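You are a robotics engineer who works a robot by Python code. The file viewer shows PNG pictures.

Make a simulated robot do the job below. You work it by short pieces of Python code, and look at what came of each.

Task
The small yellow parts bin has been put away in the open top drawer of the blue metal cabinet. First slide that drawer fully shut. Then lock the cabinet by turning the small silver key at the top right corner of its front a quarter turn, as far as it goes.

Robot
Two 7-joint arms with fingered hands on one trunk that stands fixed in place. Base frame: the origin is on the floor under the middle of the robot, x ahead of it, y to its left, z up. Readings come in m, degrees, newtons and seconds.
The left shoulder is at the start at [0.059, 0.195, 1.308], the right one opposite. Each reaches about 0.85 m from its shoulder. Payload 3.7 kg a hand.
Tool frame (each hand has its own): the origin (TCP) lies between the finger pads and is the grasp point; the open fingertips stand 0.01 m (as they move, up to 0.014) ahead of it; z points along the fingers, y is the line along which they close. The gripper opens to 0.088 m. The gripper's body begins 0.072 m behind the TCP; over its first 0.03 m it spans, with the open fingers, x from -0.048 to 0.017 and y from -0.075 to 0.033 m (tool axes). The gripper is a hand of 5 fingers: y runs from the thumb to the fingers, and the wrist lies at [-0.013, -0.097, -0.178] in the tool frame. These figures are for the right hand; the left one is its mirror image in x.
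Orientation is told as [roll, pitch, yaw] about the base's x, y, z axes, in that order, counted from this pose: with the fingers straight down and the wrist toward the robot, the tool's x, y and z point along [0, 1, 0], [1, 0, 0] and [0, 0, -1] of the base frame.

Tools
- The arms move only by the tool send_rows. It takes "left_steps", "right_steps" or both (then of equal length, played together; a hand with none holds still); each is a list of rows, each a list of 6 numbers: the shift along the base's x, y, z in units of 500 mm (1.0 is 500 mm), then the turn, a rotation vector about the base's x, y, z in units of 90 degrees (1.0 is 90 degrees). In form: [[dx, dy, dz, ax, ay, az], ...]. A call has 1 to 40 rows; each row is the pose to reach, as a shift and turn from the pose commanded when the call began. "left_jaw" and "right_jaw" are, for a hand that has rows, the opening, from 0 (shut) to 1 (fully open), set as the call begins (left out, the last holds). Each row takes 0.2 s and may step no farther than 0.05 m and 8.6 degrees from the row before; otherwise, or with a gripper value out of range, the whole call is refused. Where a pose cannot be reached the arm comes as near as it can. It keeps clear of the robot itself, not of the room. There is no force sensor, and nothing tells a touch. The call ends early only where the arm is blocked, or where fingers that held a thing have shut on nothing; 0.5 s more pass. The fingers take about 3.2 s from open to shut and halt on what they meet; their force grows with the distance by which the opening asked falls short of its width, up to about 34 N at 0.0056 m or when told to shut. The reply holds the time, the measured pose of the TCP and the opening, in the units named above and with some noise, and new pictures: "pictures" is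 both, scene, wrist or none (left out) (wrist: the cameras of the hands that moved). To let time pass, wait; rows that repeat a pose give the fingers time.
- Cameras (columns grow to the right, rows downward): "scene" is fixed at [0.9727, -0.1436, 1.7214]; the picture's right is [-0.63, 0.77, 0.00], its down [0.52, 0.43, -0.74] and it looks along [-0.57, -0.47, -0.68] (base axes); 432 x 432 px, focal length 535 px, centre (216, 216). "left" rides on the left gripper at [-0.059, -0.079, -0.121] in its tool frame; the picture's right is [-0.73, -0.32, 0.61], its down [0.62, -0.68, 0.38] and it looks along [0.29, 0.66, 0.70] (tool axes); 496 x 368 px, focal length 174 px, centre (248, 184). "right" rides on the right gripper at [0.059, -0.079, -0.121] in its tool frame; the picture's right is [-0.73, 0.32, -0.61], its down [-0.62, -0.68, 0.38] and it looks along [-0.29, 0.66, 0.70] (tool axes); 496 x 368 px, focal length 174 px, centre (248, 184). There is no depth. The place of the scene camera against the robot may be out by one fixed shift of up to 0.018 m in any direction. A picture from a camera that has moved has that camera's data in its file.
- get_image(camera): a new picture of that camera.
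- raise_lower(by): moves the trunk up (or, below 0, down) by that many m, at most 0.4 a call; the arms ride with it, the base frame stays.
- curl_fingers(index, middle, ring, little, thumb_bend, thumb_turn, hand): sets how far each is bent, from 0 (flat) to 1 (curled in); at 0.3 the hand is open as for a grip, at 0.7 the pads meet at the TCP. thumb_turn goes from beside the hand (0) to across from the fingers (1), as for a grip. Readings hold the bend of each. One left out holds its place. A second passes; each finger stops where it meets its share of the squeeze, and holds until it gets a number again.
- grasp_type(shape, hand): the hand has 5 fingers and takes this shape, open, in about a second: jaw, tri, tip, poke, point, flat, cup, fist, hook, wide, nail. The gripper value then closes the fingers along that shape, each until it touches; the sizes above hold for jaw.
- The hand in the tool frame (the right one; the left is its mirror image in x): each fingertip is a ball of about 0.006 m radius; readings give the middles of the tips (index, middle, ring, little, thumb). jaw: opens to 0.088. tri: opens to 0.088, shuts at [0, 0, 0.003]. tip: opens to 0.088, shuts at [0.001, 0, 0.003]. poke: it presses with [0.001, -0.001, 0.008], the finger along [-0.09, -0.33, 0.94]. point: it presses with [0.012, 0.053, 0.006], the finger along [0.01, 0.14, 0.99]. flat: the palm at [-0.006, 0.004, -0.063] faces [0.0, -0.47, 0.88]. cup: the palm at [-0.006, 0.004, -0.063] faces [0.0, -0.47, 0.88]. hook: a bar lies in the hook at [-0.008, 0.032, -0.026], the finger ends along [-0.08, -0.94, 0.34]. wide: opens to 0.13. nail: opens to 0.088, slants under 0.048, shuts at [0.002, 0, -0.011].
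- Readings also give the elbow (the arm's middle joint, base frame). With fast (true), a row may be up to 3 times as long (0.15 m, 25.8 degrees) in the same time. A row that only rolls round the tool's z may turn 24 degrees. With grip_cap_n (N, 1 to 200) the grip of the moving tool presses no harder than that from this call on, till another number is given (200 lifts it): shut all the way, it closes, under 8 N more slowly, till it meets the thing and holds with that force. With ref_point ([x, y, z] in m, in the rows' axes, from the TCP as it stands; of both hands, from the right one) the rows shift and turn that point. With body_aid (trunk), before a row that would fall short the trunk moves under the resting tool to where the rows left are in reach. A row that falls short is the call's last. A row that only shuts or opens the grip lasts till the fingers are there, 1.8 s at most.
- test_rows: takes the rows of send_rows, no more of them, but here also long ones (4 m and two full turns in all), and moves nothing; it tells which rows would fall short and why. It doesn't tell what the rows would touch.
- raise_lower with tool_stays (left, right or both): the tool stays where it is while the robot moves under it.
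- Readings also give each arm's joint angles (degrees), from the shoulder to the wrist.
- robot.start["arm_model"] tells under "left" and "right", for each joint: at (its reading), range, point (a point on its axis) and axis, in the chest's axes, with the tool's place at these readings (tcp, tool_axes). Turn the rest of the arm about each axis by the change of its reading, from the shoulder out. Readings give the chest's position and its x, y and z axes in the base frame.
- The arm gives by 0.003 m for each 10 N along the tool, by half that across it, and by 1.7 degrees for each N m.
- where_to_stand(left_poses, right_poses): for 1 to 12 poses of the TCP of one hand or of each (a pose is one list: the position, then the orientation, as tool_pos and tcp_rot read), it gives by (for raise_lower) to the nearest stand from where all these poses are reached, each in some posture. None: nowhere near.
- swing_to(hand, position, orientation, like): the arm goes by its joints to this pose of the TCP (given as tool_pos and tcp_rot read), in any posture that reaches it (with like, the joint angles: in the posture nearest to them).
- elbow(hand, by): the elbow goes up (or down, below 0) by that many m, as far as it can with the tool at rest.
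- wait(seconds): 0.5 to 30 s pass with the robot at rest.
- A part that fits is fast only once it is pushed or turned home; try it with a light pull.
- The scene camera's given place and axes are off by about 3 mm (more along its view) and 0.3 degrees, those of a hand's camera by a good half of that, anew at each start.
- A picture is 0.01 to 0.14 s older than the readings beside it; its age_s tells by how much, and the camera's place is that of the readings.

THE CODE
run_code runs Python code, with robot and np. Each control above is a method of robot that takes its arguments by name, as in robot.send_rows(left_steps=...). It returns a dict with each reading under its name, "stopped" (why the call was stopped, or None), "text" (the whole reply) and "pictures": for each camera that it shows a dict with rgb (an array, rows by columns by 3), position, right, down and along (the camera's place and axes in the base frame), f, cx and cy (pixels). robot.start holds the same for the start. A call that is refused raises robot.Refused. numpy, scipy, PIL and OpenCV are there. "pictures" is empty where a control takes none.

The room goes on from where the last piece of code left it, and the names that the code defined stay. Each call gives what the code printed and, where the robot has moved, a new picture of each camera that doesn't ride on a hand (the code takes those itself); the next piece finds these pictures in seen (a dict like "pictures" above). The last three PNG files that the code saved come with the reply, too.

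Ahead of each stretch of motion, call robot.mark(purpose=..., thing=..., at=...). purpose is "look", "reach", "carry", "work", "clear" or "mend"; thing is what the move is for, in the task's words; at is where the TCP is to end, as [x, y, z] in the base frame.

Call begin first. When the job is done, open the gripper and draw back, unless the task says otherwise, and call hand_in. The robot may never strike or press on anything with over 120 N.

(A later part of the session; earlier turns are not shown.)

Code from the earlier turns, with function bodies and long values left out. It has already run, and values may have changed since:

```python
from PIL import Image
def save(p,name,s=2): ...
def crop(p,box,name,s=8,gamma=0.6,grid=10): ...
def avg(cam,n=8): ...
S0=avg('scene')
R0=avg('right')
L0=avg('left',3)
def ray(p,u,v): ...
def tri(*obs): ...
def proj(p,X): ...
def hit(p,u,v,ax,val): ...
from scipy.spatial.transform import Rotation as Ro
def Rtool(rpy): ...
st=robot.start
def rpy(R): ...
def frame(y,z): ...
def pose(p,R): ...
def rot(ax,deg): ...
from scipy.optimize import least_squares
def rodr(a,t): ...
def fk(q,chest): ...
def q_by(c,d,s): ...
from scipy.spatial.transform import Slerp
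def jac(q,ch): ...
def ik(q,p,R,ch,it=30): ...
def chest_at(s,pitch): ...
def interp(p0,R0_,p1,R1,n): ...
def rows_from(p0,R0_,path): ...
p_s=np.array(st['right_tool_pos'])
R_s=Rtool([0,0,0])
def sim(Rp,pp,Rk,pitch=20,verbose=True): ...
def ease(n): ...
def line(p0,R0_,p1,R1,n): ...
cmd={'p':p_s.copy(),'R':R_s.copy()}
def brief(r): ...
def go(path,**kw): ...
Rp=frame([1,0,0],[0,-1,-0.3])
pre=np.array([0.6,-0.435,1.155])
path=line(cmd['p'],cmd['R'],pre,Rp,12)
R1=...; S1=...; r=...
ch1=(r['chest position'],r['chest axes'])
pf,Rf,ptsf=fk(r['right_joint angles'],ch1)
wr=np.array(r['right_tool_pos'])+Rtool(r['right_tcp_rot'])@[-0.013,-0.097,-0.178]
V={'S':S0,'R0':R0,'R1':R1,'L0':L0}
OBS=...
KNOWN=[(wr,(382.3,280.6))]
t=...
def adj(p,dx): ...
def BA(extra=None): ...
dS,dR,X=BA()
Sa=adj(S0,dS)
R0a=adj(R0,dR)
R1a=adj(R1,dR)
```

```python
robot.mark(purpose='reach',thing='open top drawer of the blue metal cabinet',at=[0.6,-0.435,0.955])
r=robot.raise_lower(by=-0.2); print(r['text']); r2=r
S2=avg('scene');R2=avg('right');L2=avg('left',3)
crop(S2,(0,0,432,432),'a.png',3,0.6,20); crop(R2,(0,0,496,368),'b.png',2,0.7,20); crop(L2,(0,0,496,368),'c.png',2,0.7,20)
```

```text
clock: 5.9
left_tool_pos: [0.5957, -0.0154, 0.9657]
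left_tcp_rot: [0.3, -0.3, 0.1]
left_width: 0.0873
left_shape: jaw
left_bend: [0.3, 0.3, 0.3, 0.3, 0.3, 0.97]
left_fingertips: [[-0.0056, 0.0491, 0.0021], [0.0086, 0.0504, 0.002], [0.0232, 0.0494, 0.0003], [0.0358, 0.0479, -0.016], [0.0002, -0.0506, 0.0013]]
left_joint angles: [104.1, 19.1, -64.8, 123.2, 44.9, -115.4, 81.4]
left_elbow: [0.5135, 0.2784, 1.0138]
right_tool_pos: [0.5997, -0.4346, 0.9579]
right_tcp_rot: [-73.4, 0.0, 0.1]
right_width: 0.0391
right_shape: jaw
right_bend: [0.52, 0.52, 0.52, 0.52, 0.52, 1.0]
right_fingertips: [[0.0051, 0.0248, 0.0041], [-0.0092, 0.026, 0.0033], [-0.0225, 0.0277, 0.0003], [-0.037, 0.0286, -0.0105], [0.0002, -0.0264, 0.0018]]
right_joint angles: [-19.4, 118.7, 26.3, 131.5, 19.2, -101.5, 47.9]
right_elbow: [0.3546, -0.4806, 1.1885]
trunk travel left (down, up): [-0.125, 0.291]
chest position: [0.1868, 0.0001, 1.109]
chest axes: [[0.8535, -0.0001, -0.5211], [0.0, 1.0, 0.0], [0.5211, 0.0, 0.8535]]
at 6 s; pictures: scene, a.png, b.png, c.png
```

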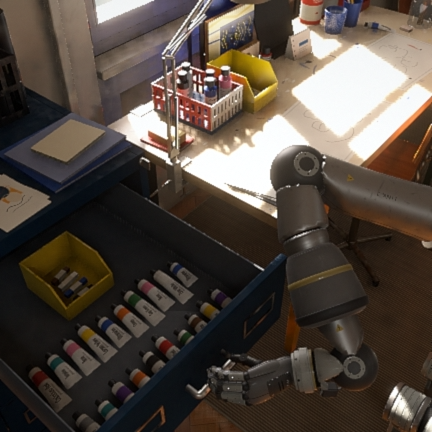

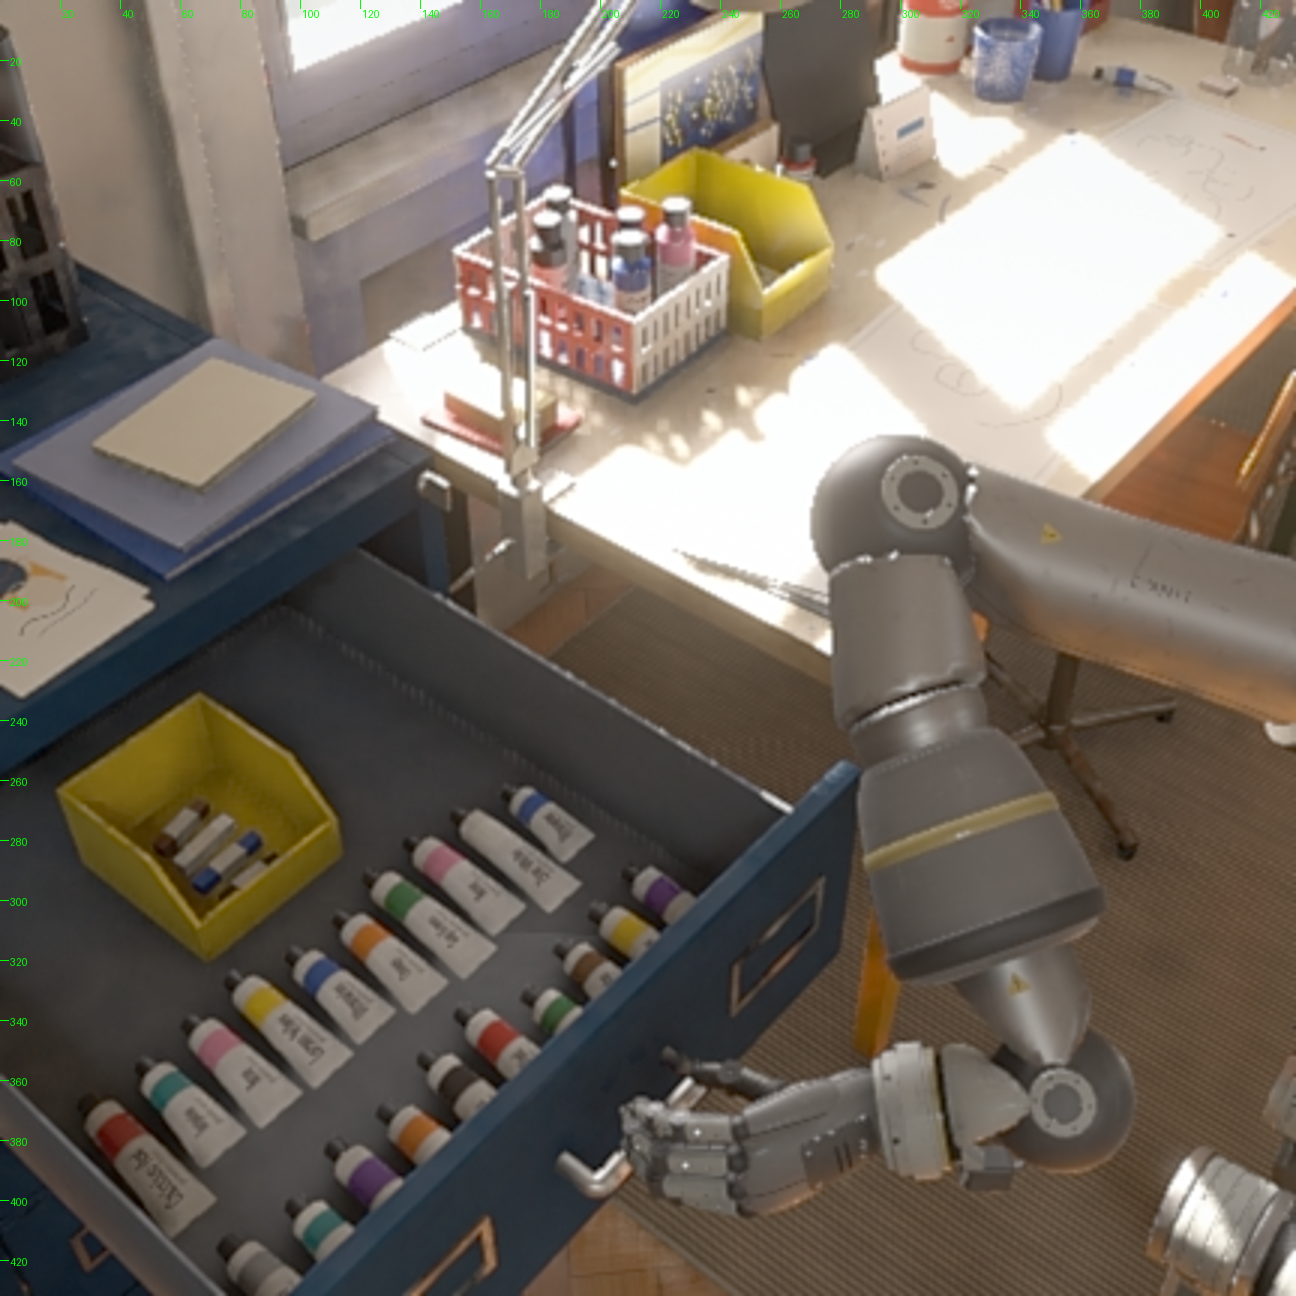

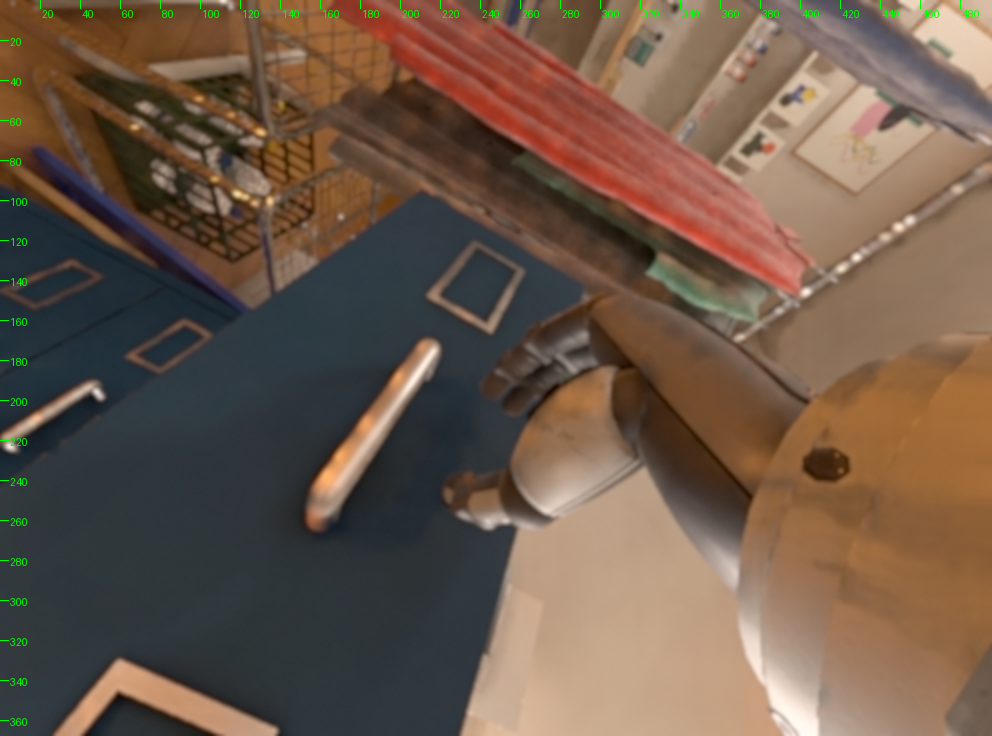

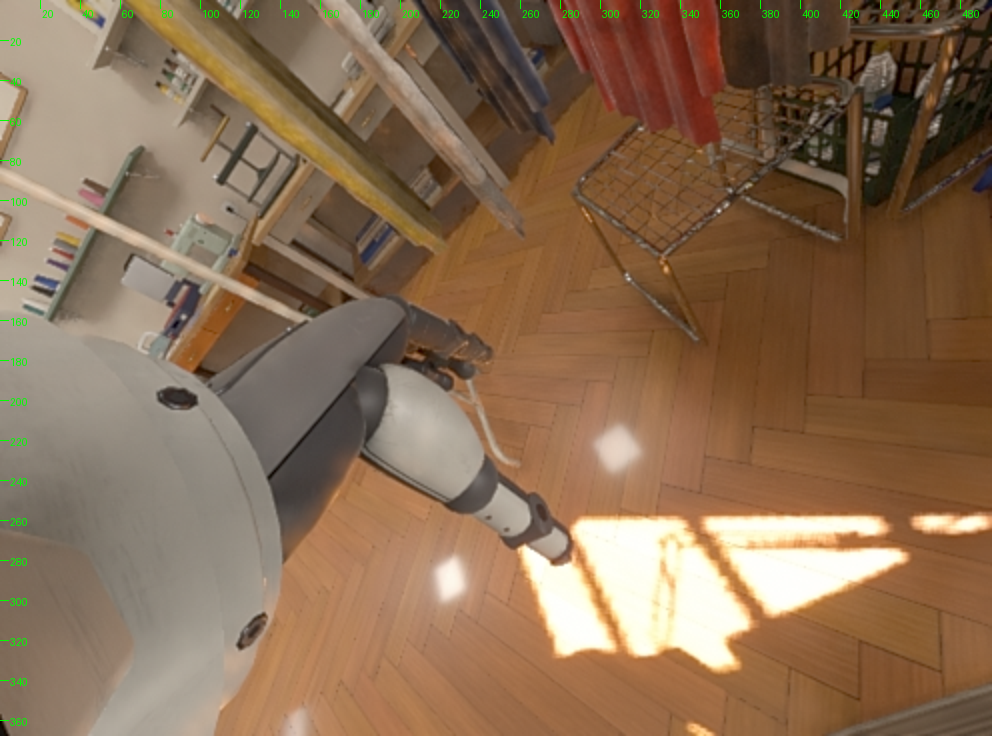

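```python
V['R2']=R2
OBS['BL'].append(('R2',210.5,95.5)); OBS['lab2BL'].append(('R2',237,120.5)); OBS['lab2TL'].append(('R2',262.5,135.3)); OBS['lab2TR'].append(('R2',246.5,167)); OBS['lab2BR'].append(('R2',213.5,147.5))
OBS['hL'].append(('R2',214,175.5)); OBS['hR'].append(('R2',162,252))
OBS['lab1BL']=[('S',243.7,338.5),('R2',59,329)]
wr2=np.array(r2['right_tool_pos'])+Rtool(r2['right_tcp_rot'])@[-0.013,-0.097,-0.178]
KNOWN.append((wr2,(354.3,366.6)))
dS,dR,X=BA(); Sa=adj(S0,dS);R2a=adj(R2,dR)
for n,uv in [('lab2BR',(62.5,177.5)),('lab2BL',(93,159.5)),('lab2TL',(106,168)),('lab2TR',(80.5,187))]: print(n,hit(R2a,*uv,0,X[n][0]))
print('lower label, two views',tri((Sa,23,412.7),(R2a,106,168)),tri((Sa,29.5,423.5),(R2a,93,159.5)))
print('lowest label, two views',tri((Sa,23,412.7),(R2a,52,138.5)),tri((Sa,29.5,423.5),(R2a,36,130)))
t=robot.test_rows(right_steps=[[0]*6]); print(t['text'])
def sync():
    t=robot.test_rows(right_steps=[[0]*6]); return np.array(t['right fingertips at the last pose, as now bent (base frame)'])
print((sync()-np.array(r2['right_fingertips'])@Rp.T).mean(0))
ch=(r2['chest position'],r2['chest axes'])
def simpath(q,path,every=5):
    for i,(p,R) in enumerate(path):
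        q,e=ik(q,p,R,ch)
        if i%every==every-1 or i==len(path)-1:
            pts=fk(q,ch)[2]; print(i,p.round(3),q.round(0),'e%.3f'%e,'elbow',pts[3].round(2),'wrist',pts[5].round(2))
    return q
q=simpath(np.array(r2['right_joint angles']),interp(np.array([.6,-.435,.958]),Rp,[.6,-.865,.958],Rp,20))
print(robot.test_rows(right_steps=[[0,-0.04*i/0.5,0,0,0,0] for i in range(1,12)])['text'])
```

```text
rms 0.8318746916320079 [[-0.002  -0.0091  0.0026 -0.0018  0.0007  0.007 ]
 [ 0.0002  0.0011  0.0004 -0.0006 -0.0004 -0.0013]
 [ 0.0007 -0.0005 -0.0039  0.0011  0.0038  0.0003]]
TR [ 0.3566 -0.4799  0.9953]
BR [ 0.362  -0.4785  0.8166]
TL [ 0.8257 -0.486   1.0046]
BL [ 0.8306 -0.4869  0.8169]
hR [ 0.5491 -0.4559  0.9158]
hL [ 0.6411 -0.4571  0.9146]
hRb [ 0.5496 -0.4795  0.9152]
hLb [ 0.6405 -0.4814  0.9179]
lab1TR [ 0.3984 -0.4753  0.9399]
lab1TL [ 0.4914 -0.4765  0.9442]
lab1BR [ 0.4002 -0.4735  0.8895]
lab2TR [ 0.6999 -0.4801  0.9435]
lab2BL [ 0.794  -0.4814  0.8886]
lab2TL [ 0.7949 -0.482   0.9411]
lab2BR [ 0.6992 -0.4794  0.8893]
binBR [ 0.521  -0.9398  0.9119]
binBL [ 0.6473 -0.9405  0.9105]
binFRb [ 0.5226 -0.8017  0.8316]
binFLb [ 0.6472 -0.8026  0.8309]
binFLt [ 0.6438 -0.804   0.8686]
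binFRt [ 0.5243 -0.8027  0.8697]
lab1BL [ 0.4899 -0.4771  0.8879]
lab2BR [ 0.6992 -0.9114  0.4688]
lab2BL [ 0.794  -0.9021  0.4805]
lab2TL [ 0.7949 -0.9151  0.5242]
lab2TR [ 0.6999 -0.9154  0.5259]
lower label, two views (array([ 0.7823, -0.8894,  0.5425]), [array([ 0.0007,  0.0007, -0.0005]), array([-0.0007, -0.0007,  0.0005])]) (array([ 0.7827, -0.8814,  0.4982]), [array([ 0.0012,  0.0013, -0.0009]), array([-0.0012, -0.0013,  0.0009])])
lowest label, two views (array([ 0.7775, -0.9598,  0.3437]), [array([ 0.0229,  0.0378, -0.0273]), array([-0.0229, -0.0378,  0.0273])]) (array([ 0.7754, -0.9516,  0.2941]), [array([ 0.0211,  0.038 , -0.0259]), array([-0.0211, -0.038 ,  0.0259])])
every row is in reach
right fingertips at the last pose, as now bent (base frame): [[0.626, -0.438, 0.949], [0.626, -0.441, 0.963], [0.627, -0.442, 0.977], [0.628, -0.436, 0.992], [0.573, -0.437, 0.955]]
[ 0.5999 -0.4353  0.955 ]
4 [ 0.6   -0.542  0.958] [  1.  97.  12. 123.   7. -84.  28.] e0.000 elbow [ 0.25 -0.52  1.12] wrist [ 0.5  -0.38  1.02]
9 [ 0.6   -0.65   0.958] [  5.  75.  24. 109.   2. -65.   3.] e0.000 elbow [ 0.2  -0.52  1.02] wrist [ 0.5  -0.48  1.02]
14 [ 0.6   -0.758  0.958] [  5.  78.  26.  88.   6. -46.  -1.] e0.000 elbow [ 0.2  -0.52  1.03] wrist [ 0.5  -0.59  1.02]
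19 [ 0.6   -0.865  0.958] [-14. 101.  14.  57.   3. -21.  39.] e0.000 elbow [ 0.27 -0.52  1.13] wrist [ 0.5  -0.7   1.02]
every row is in reach
right fingertips at the last pose, as now bent (base frame): [[0.626, -0.878, 0.949], [0.626, -0.881, 0.963], [0.627, -0.882, 0.977], [0.628, -0.876, 0.992], [0.573, -0.877, 0.955]]
at 6 s; pictures: scene
```

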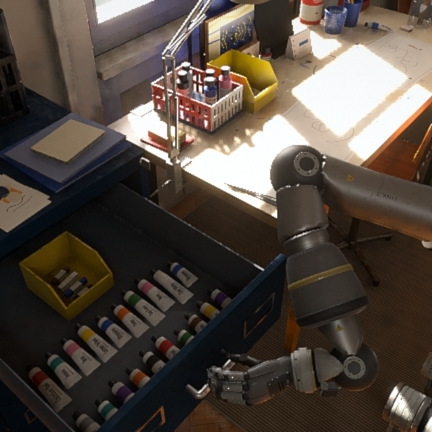

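```python
cmd['p']=np.array([0.6,-0.435,0.955])
steps=np.array([6,12,14,14,18,24,28,30,30,30,30,30,30,28,24,20,16,12,9,5])/1000; print(steps.sum())
path=[(cmd['p']+[0,-s,0],Rp) for s in np.cumsum(steps)]
robot.mark(purpose='work',thing='top drawer: slide it fully shut',at=[0.6,-0.868,0.955])
r=go(path); r3=r
S3=avg('scene');R3=avg('right')
crop(S3,(0,120,260,340),'a.png',5,0.5,20); crop(R3,(0,0,496,368),'b.png',2,0.6,20)
```

```text
0.41000000000000003
stopped None
clock 10.4
right_tool_pos [0.6007, -0.8437, 0.9568]
right_tcp_rot [-73.5, 0.3, 0.5]
right_width 0.0391
right_bend [0.52, 0.52, 0.51, 0.52, 0.52, 1.0]
right_fingertips [[0.0051, 0.0248, 0.0041], [-0.0092, 0.026, 0.0033], [-0.0236, 0.0267, 0.0007], [-0.037, 0.0286, -0.0105], [0.0002, -0.0255, 0.0022]]
right_joint angles [-4.9, 97.0, 10.4, 64.2, 4.5, -25.3, 30.5]
right_elbow [0.254, -0.5271, 1.1203]
chest position [0.1887, 0.0002, 1.1084]
cmd [ 0.6   -0.845  0.955] [-73.3008   0.       0.    ]
at 10 s; pictures: scene, a.png, b.png
```

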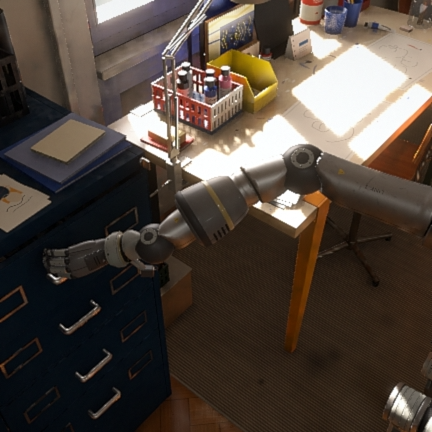

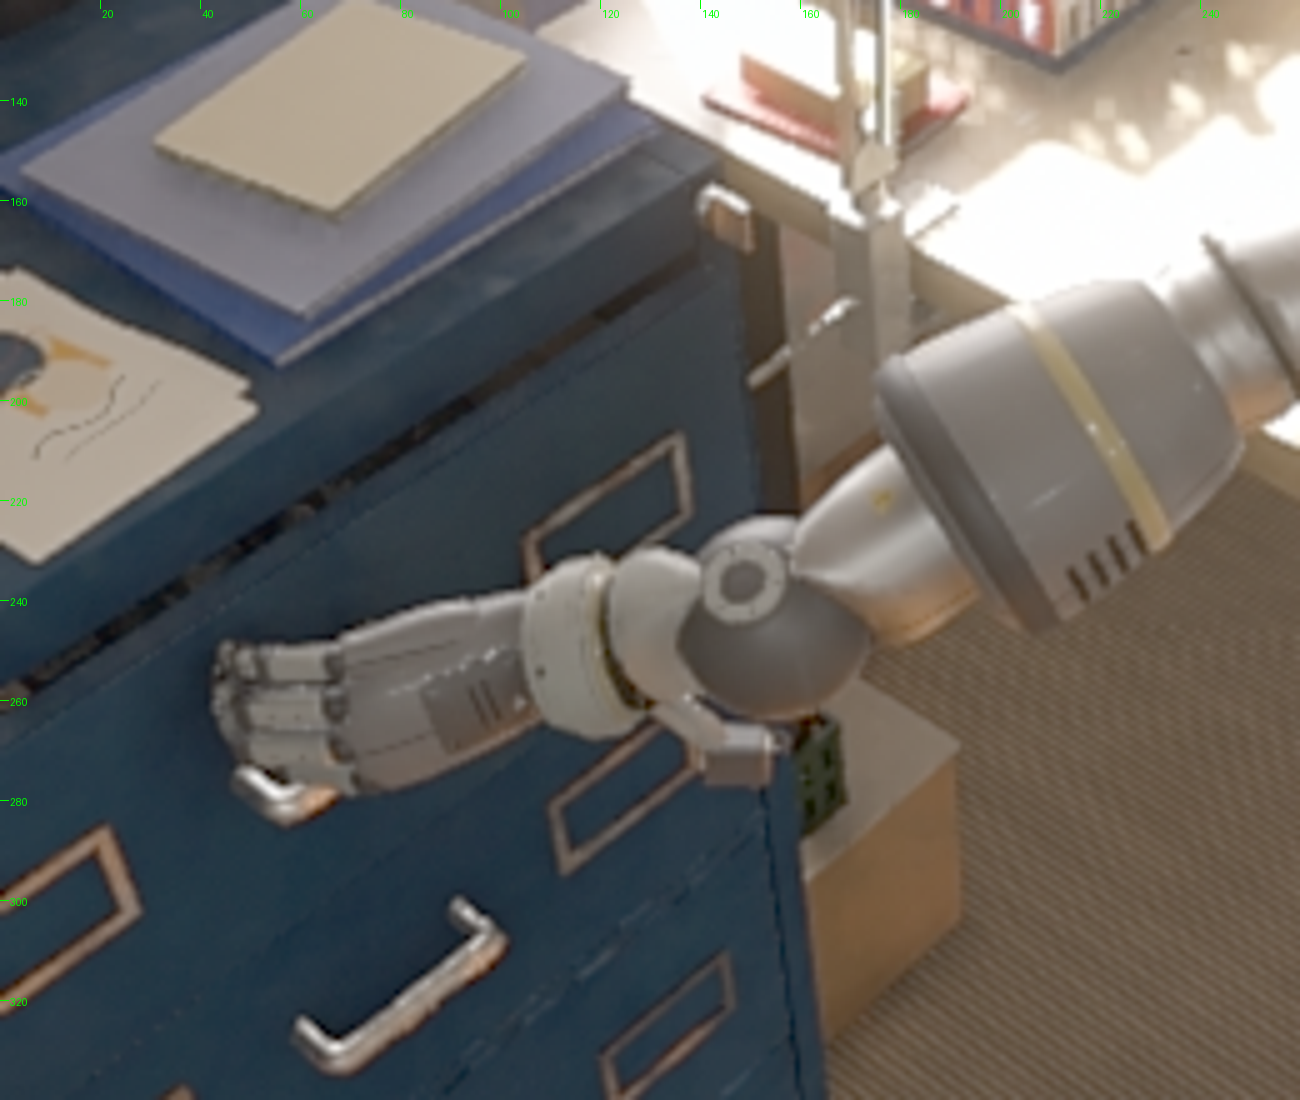

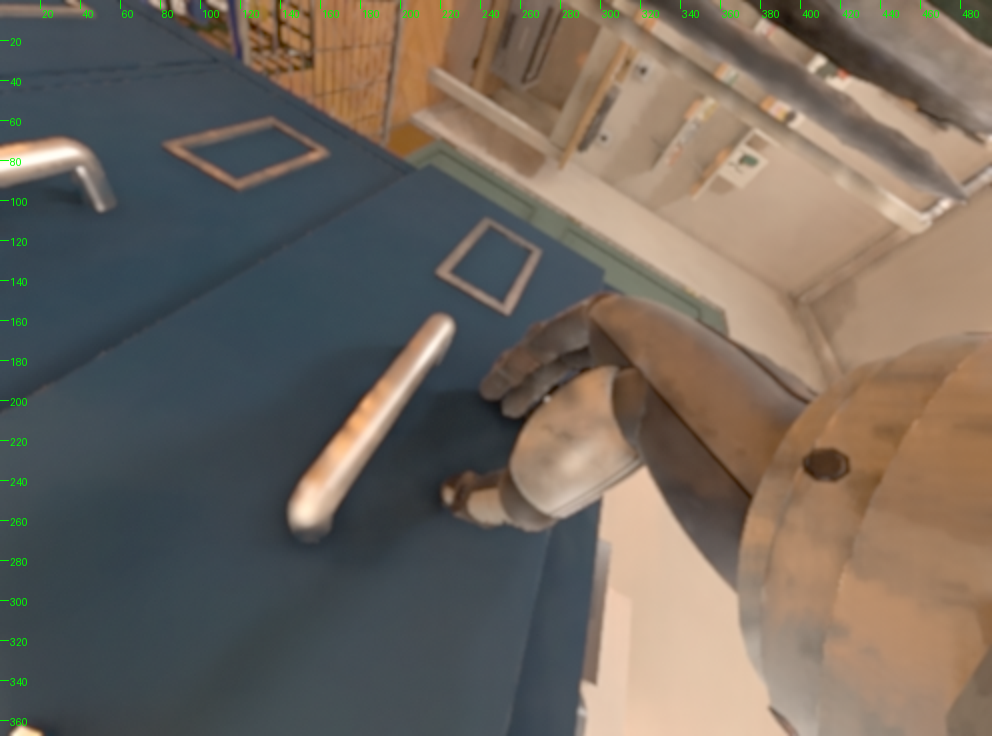

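```python
import cv2
def rect(p,y,xr=(0.86,0.30),zr=(1.06,0.45),res=0.0005,gamma=0.5):
    xs=np.arange(xr[0],xr[1],-res);zs=np.arange(zr[0],zr[1],-res)
    XX,ZZ=np.meshgrid(xs,zs); uv=proj(p,np.c_[XX.ravel(),np.full(XX.size,y),ZZ.ravel()])-0.5
    im=cv2.remap(p['rgb'].astype(np.float32),uv[:,0].reshape(XX.shape).astype(np.float32),uv[:,1].reshape(XX.shape).astype(np.float32),cv2.INTER_CUBIC)
    return (np.clip(im/255,0,1)**gamma*255).astype(np.uint8)
S3a=adj(S3,dS);R3a=adj(R3,dR)
Image.fromarray(rect(S3a,-0.877)).save('a.png')
print('top hLb',tri((S3a,48,274.5),(R3a,219,176)),'top lab2TR',tri((S3a,21.7,284.3),(R3a,254.5,157.5)),'top lab2BR',tri((S3a,29,302.5),(R3a,217.5,135.5)))
print('2nd hLb',tri((S3a,60,324),(R3a,53,103)),'2nd lab2TR',tri((S3a,37,337),(R3a,119,95.5)))
print('top hL',tri((S3a,57,282),(R3a,220.5,163)),'2nd hL',tri((S3a,67.5,332),(R3a,38,76)))
print('by z', hit(S3a,136.3,206,2,X['lab1TR'][2]),hit(S3a,21.7,284.3,2,X['lab2TR'][2]))
crop(S3,(0,160,170,400),'b.png',5,0.5,20)
```

```text
top hLb (array([ 0.635 , -0.8548,  0.9222]), [array([ 0.0013,  0.0012, -0.0016]), array([-0.0013, -0.0012,  0.0016])]) top lab2TR (array([ 0.6905, -0.8548,  0.9452]), [array([ 0.0006,  0.0007, -0.0009]), array([-0.0006, -0.0007,  0.0009])]) top lab2BR (array([ 0.6902, -0.8534,  0.892 ]), [array([ 0.0002,  0.0004, -0.0004]), array([-0.0002, -0.0004,  0.0004])])
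2nd hLb (array([ 0.6317, -0.8789,  0.7353]), [array([ 0.0001,  0.0016, -0.0012]), array([-0.0001, -0.0016,  0.0012])]) 2nd lab2TR (array([ 0.691 , -0.878 ,  0.7557]), [array([-0., -0.,  0.]), array([ 0.,  0., -0.])])
top hL (array([ 0.6325, -0.8315,  0.9177]), [array([ 0.0001,  0.0001, -0.0001]), array([-0.0001, -0.0001,  0.0001])]) 2nd hL (array([ 0.6332, -0.853 ,  0.7308]), [array([-0.    ,  0.001 , -0.0007]), array([ 0.    , -0.001 ,  0.0007])])
by z [ 0.3903 -0.8518  0.9399] [ 0.6889 -0.8578  0.9435]
at 10 s; pictures: a.png, b.png
```

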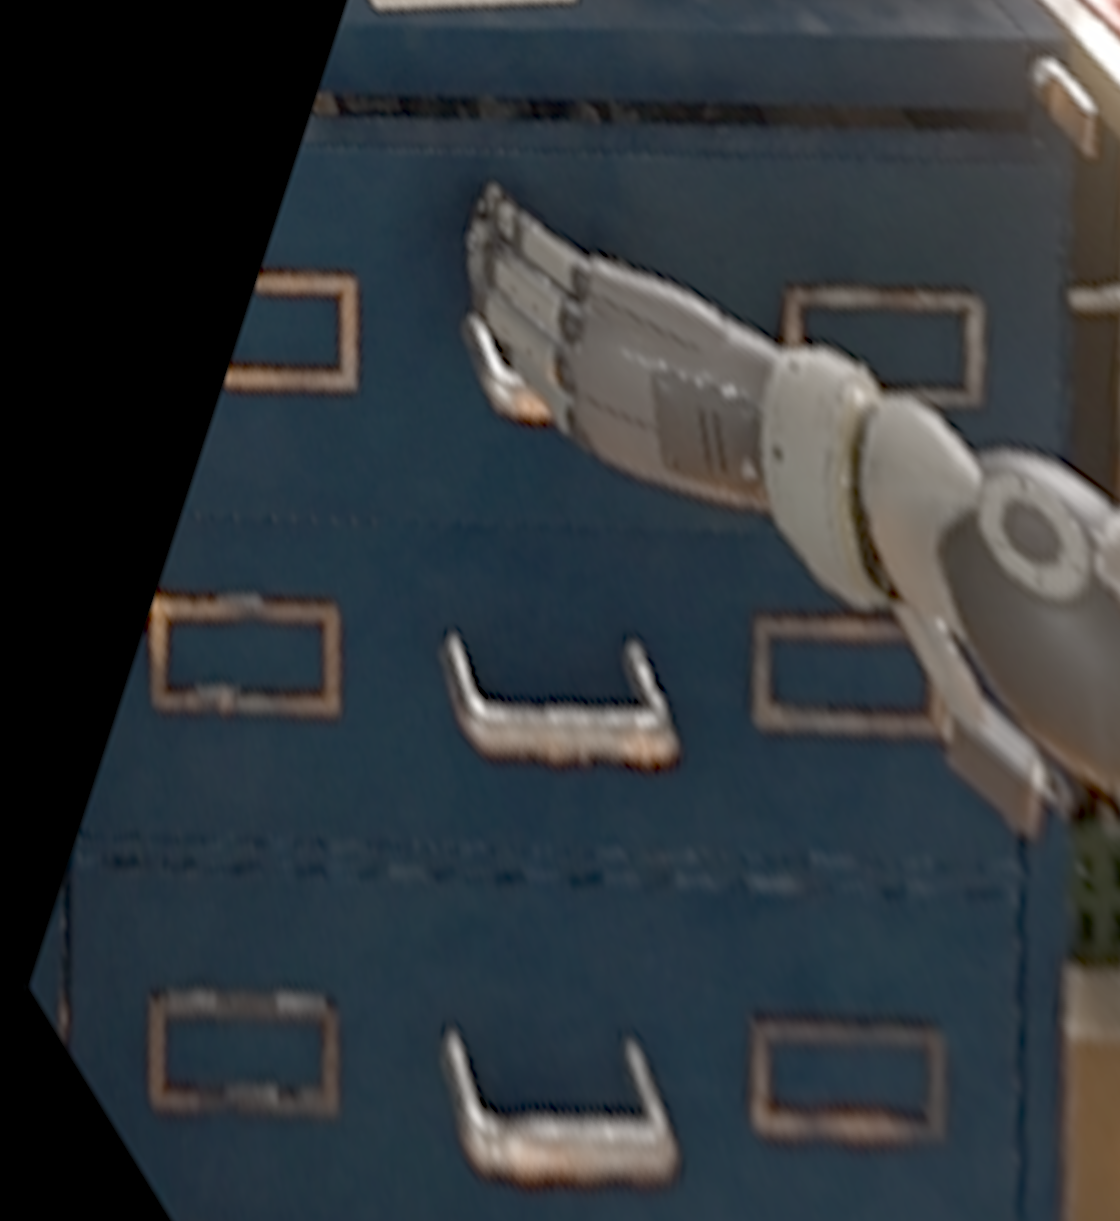

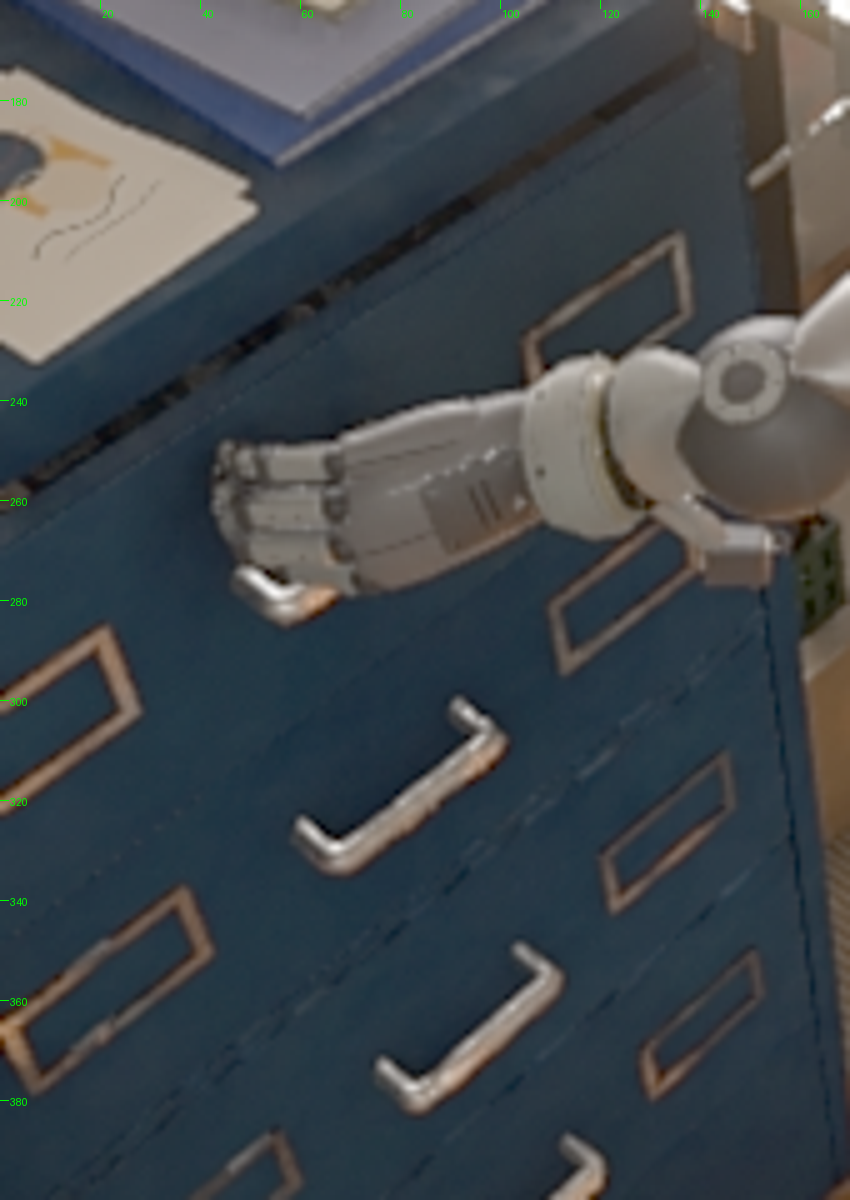

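```python
path=[(cmd['p']+[0,-s,0],Rp) for s in (0.007,0.015,0.021,0.025,0.0275)]
r=go(path); r4=r
S4=avg('scene');R4=avg('right')
S4a=adj(S4,dS)
Image.fromarray(rect(S4a,-0.877)).save('a.png'); crop(R4,(0,0,496,368),'b.png',2,0.6,20); crop(S4,(125,145,165,185),'c.png',24,0.6,5)
```

```text
stopped None
clock 11.7
right_tool_pos [0.603, -0.8679, 0.9559]
right_tcp_rot [-73.5, 0.4, 0.7]
right_width 0.0393
right_bend [0.52, 0.53, 0.54, 0.52, 0.52, 1.0]
right_fingertips [[0.0051, 0.0248, 0.0041], [-0.009, 0.0259, 0.003], [-0.0226, 0.0238, -0.0012], [-0.037, 0.0286, -0.0105], [0.0002, -0.0255, 0.0022]]
right_joint angles [-18.5, 101.0, 16.8, 55.3, 0.4, -18.8, 41.5]
right_elbow [0.2784, -0.5178, 1.1226]
chest position [0.1877, 0.0003, 1.1096]
cmd [ 0.6    -0.8725  0.955 ] [-73.3008   0.       0.    ]
at 12 s; pictures: scene, a.png, b.png, c.png
```

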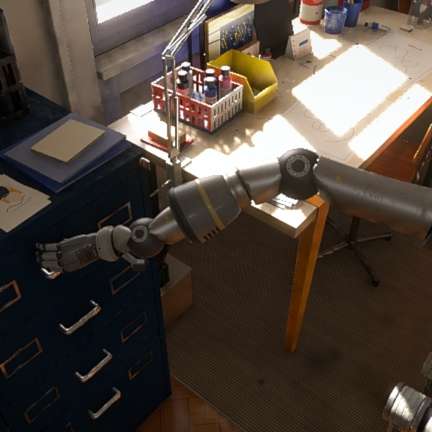

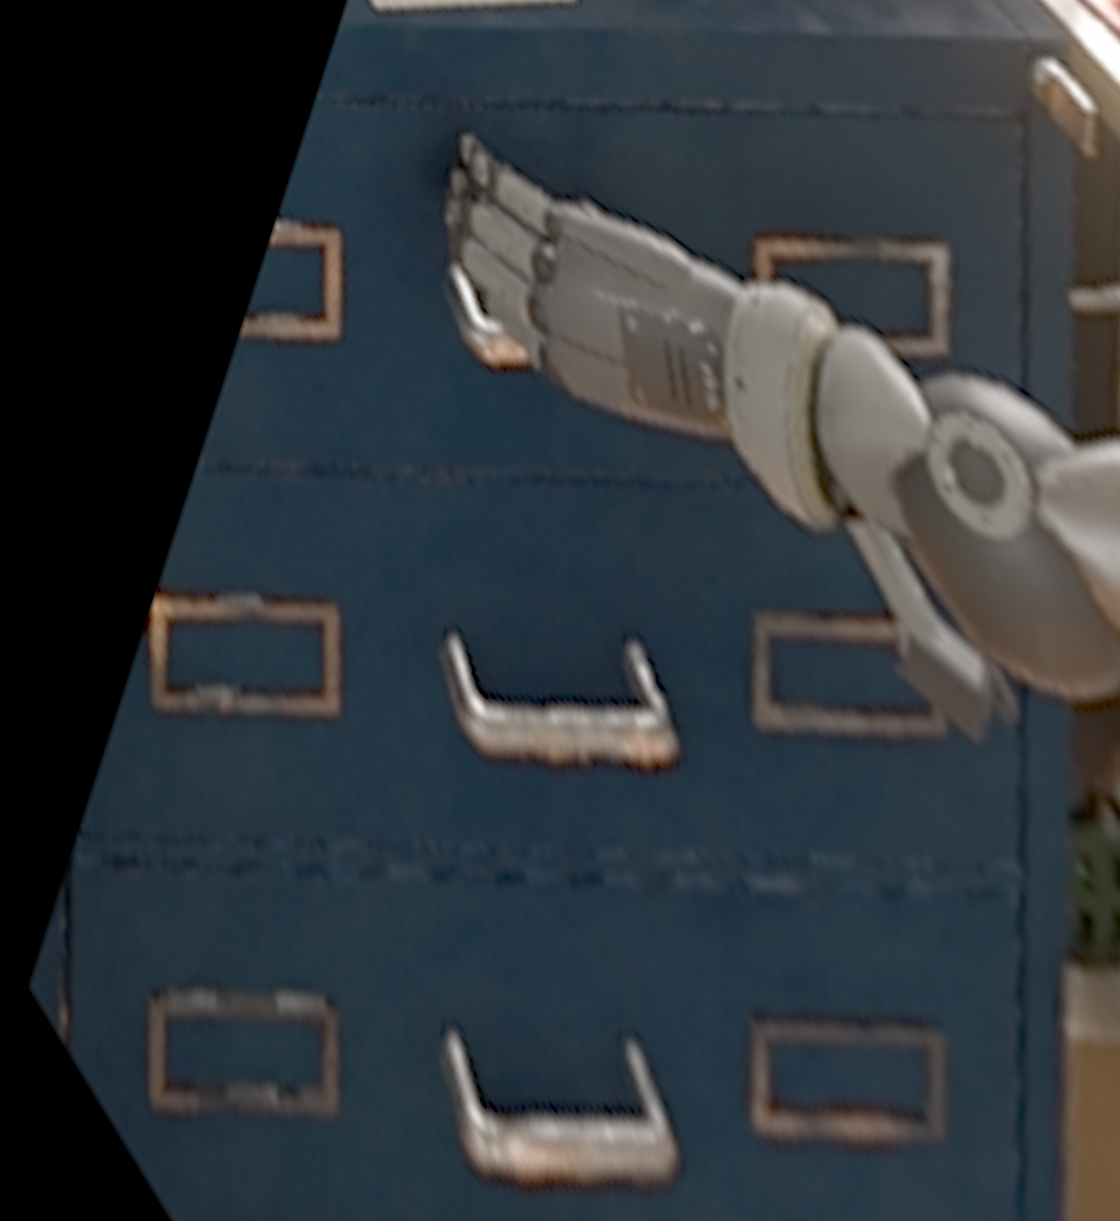

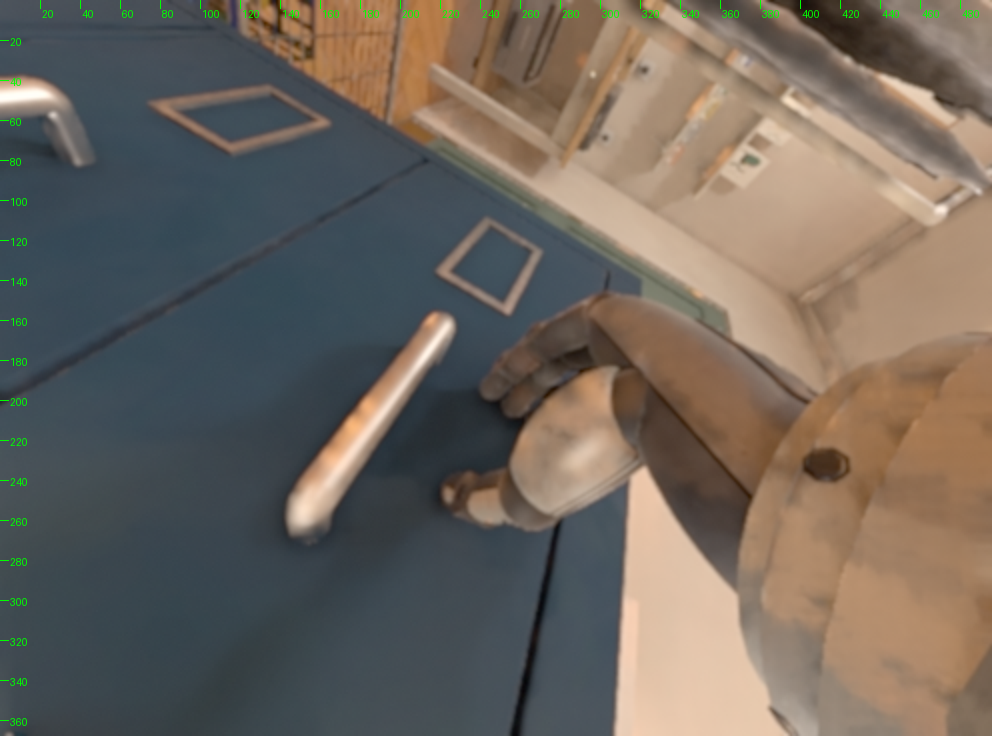

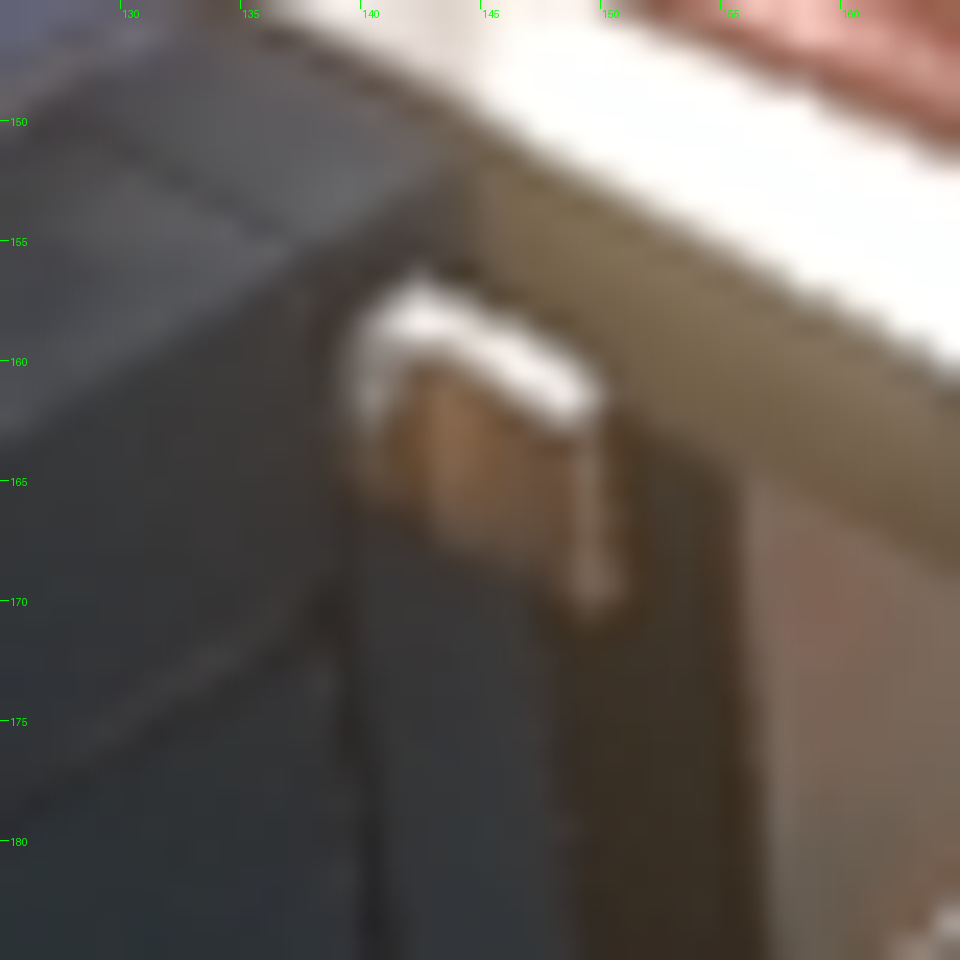

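```python
print(hit(S4a,142,161.3,1,-0.873),hit(S4a,149.4,161.6,1,-0.849),hit(S4a,149.8,170.3,1,-0.849))
R0a=adj(R0,dR); print(hit(R0a,364,322.5,1,-0.873), tri((S4a,149.8,170.3),(R0a,353,317.3)))
nin=np.array([-0.02,-1,0]);nin/=np.linalg.norm(nin)
Rk=frame([1,0,0],nin)
K=np.array([0.338,-0.858,1.023])
def bez(P_,R0_,R1_,n):
    P_=np.array(P_); t=np.linspace(0,1,400)[:,None]
    C=(1-t)**3*P_[0]+3*t*(1-t)**2*P_[1]+3*t*t*(1-t)*P_[2]+t**3*P_[3]
    L=np.r_[0,np.cumsum(np.linalg.norm(np.diff(C,axis=0),axis=1))];L/=L[-1]
    sl=Slerp([0,1],Ro.from_matrix([R0_,R1_]))
    return [(np.array([np.interp(s,L,C[:,i]) for i in range(3)]),sl(min(s,1)).as_matrix()) for s in ease(n)]
pg=K+[0,0,-0.002]-nin*0.04
path=bez([cmd['p'],cmd['p']+[0,0.11,0.01],pg+[0.02,0.07,0],pg],cmd['R'],Rk,13)
qk=simpath(np.array(r4['right_joint angles']),path+[(K,Rk)],1)
for sg in (1,-1):
    print(sg); tp=[(K,rot(nin,sg*a)@Rk) for a in np.arange(1,13)*8]; simpath(qk,tp,3)
    print(robot.test_rows(right_steps=rows_from(cmd['p'],cmd['R'],path+[(K,Rk)]+tp))['text'])
```

```text
[ 0.3396 -0.873   1.0237] [ 0.3397 -0.849   1.0341] [ 0.3413 -0.849   1.0115]
[ 0.3388 -0.873   1.0273] (array([ 0.3405, -0.8501,  1.0129]), [array([-0.0007, -0.0009,  0.0015]), array([ 0.0007,  0.0009, -0.0015])])
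0 [ 0.598 -0.858  0.957] [-11.  99.  13.  60.   2. -23.  36.] e0.000 elbow [ 0.26 -0.52  1.12] wrist [ 0.5  -0.69  1.02]
1 [ 0.592 -0.839  0.96 ] [ 10.  88.   9.  68.   5. -29.  14.] e0.000 elbow [ 0.23 -0.53  1.08] wrist [ 0.5  -0.67  1.02]
2 [ 0.578 -0.821  0.965] [ 18.  70.  26.  77.   8. -35. -20.] e0.000 elbow [ 0.21 -0.51  1.  ] wrist [ 0.48 -0.65  1.02]
3 [ 0.557 -0.804  0.971] [  9.  66.  37.  85.   6. -39. -22.] e0.000 elbow [ 0.18 -0.51  0.98] wrist [ 0.46 -0.63  1.02]
4 [ 0.53  -0.791  0.978] [  3.  61.  45.  92.   6. -41. -26.] e0.000 elbow [ 0.16 -0.5   0.96] wrist [ 0.43 -0.62  1.02]
5 [ 0.501 -0.782  0.986] [ -2.  57.  52.  98.   6. -42. -29.] e0.000 elbow [ 0.13 -0.49  0.95] wrist [ 0.41 -0.61  1.03]
6 [ 0.469 -0.777  0.994] [ -6.  53.  58. 103.   7. -41. -33.] e0.000 elbow [ 0.11 -0.47  0.95] wrist [ 0.37 -0.6   1.03]
7 [ 0.438 -0.775  1.001] [-10.  49.  63. 106.   9. -39. -36.] e0.000 elbow [ 0.08 -0.46  0.94] wrist [ 0.34 -0.6   1.03]
8 [ 0.409 -0.777  1.008] [-14.  46.  68. 108.  11. -37. -38.] e0.000 elbow [ 0.06 -0.45  0.94] wrist [ 0.31 -0.6   1.03]
9 [ 0.382 -0.783  1.013] [-18.  43.  72. 109.  13. -34. -40.] e0.000 elbow [ 0.04 -0.44  0.94] wrist [ 0.29 -0.6   1.04]
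10 [ 0.361 -0.792  1.018] [-20.  42.  75. 107.  15. -30. -41.] e0.000 elbow [ 0.03 -0.44  0.95] wrist [ 0.27 -0.61  1.04]
11 [ 0.346 -0.805  1.02 ] [-23.  41.  76. 105.  16. -27. -42.] e0.000 elbow [ 0.02 -0.44  0.96] wrist [ 0.25 -0.63  1.04]
12 [ 0.339 -0.818  1.021] [-23.  42.  77. 102.  17. -24. -43.] e0.000 elbow [ 0.02 -0.44  0.96] wrist [ 0.25 -0.64  1.03]
13 [ 0.338 -0.858  1.023] [-26.  47.  77.  92.  20. -18. -43.] e0.000 elbow [ 0.03 -0.46  0.98] wrist [ 0.24 -0.68  1.04]
1
2 [ 0.338 -0.858  1.023] [ -2.  41.  74.  90.  14.  -9. -39.] e0.000 elbow [ 0.08 -0.44  0.9 ] wrist [ 0.25 -0.68  1.  ]
5 [ 0.338 -0.858  1.023] [ 18.  36.  74.  87.  14.   1. -37.] e0.000 elbow [ 0.15 -0.41  0.85] wrist [ 0.27 -0.68  0.96]
8 [ 0.338 -0.858  1.023] [ 35.  32.  75.  83.  17.  10. -35.] e0.000 elbow [ 0.23 -0.4   0.83] wrist [ 0.3  -0.68  0.93]
11 [ 0.338 -0.858  1.023] [ 49.  30.  77.  79.  22.  19. -32.] e0.000 elbow [ 0.3  -0.39  0.84] wrist [ 0.34 -0.68  0.93]
every row is in reach
right fingertips at the last pose, as now bent (base frame): [[0.34, -0.863, 1.049], [0.327, -0.861, 1.047], [0.313, -0.857, 1.045], [0.3, -0.848, 1.047], [0.341, -0.86, 0.997]]
-1
2 [ 0.338 -0.858  1.023] [-53.  52.  85.  92.  31. -25. -51.] e0.000 elbow [ 0.02 -0.48  1.08] wrist [ 0.26 -0.68  1.07]
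5 [ 0.338 -0.858  1.023] [-60.  56.  91.  91.  44. -40. -77.] e0.000 elbow [ 0.04 -0.49  1.1 ] wrist [ 0.29 -0.68  1.1 ]
8 [ 0.338 -0.858  1.023] [-65.  61.  96.  89.  46. -57. -95.] e0.000 elbow [ 0.07 -0.5   1.12] wrist [ 0.32 -0.68  1.12]
11 [ 0.338 -0.858  1.023] [ -65.   67.   96.   85.   41.  -73. -111.] e0.000 elbow [ 0.1  -0.51  1.11] wrist [ 0.36 -0.68  1.12]
every row is in reach
right fingertips at the last pose, as now bent (base frame): [[0.33, -0.862, 0.998], [0.344, -0.862, 0.997], [0.358, -0.858, 0.997], [0.371, -0.849, 0.991], [0.341, -0.86, 1.049]]
at 12 s; pictures: scene
```

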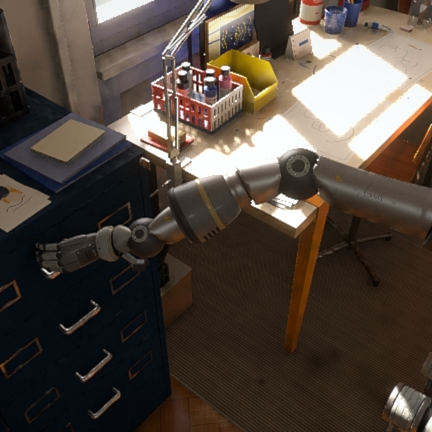

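```python
K=np.array([0.339,-0.858,1.024])
pg=K+[0,0,-0.002]-nin*0.035
path=bez([cmd['p'],cmd['p']+[0,0.09,0.01],pg+[0.03,0.05,0],pg],cmd['R'],Rk,12)
robot.mark(purpose='reach',thing='small silver key',at=[0.339,-0.857,1.022])
r=go(path); r5=r; print(r['text'][-420:])
S5=avg('scene');R5=avg('right')
crop(S5,(90,110,250,240),'a.png',7,0.6,10); crop(R5,(0,0,496,368),'b.png',2,0.6,20); crop(R5,(160,170,290,290),'c.png',9,0.8,10)
```

```text
stopped None
clock 14.5
right_tool_pos [0.3396, -0.8241, 1.0215]
right_tcp_rot [-90.0, 0.1, -1.3]
right_width 0.0395
right_bend [0.52, 0.52, 0.52, 0.52, 0.52, 1.0]
right_fingertips [[0.0051, 0.0248, 0.0041], [-0.0091, 0.0257, 0.0031], [-0.0243, 0.026, -0.0002], [-0.037, 0.0286, -0.0105], [0.0002, -0.0255, 0.0022]]
right_joint angles [-27.6, 43.5, 77.3, 100.5, 13.1, -22.4, -35.3]
right_elbow [0.0189, -0.4442, 0.981]
chest position [0.1873, 0.0002, 1.1079]
cmd [ 0.3397 -0.823   1.022 ] [-90.       0.      -1.1458]
243, 0.026, -0.0002], [-0.037, 0.0286, -0.0105], [0.0002, -0.0255, 0.0022]]
right_joint angles: [-27.6, 43.5, 77.3, 100.5, 13.1, -22.4, -35.3]
right_elbow: [0.0189, -0.4442, 0.981]
right joints allow a turn about the tool's z of: [260.0, -190.0]
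trunk travel left (down, up): [-0.125, 0.291]
chest position: [0.1873, 0.0002, 1.1079]
chest axes: [[0.8506, -0.0001, -0.5258], [0.0, 1.0, -0.0001], [0.5258, 0.0001, 0.8506]]
at 14 s; pictures: scene, a.png, b.png, c.png
```

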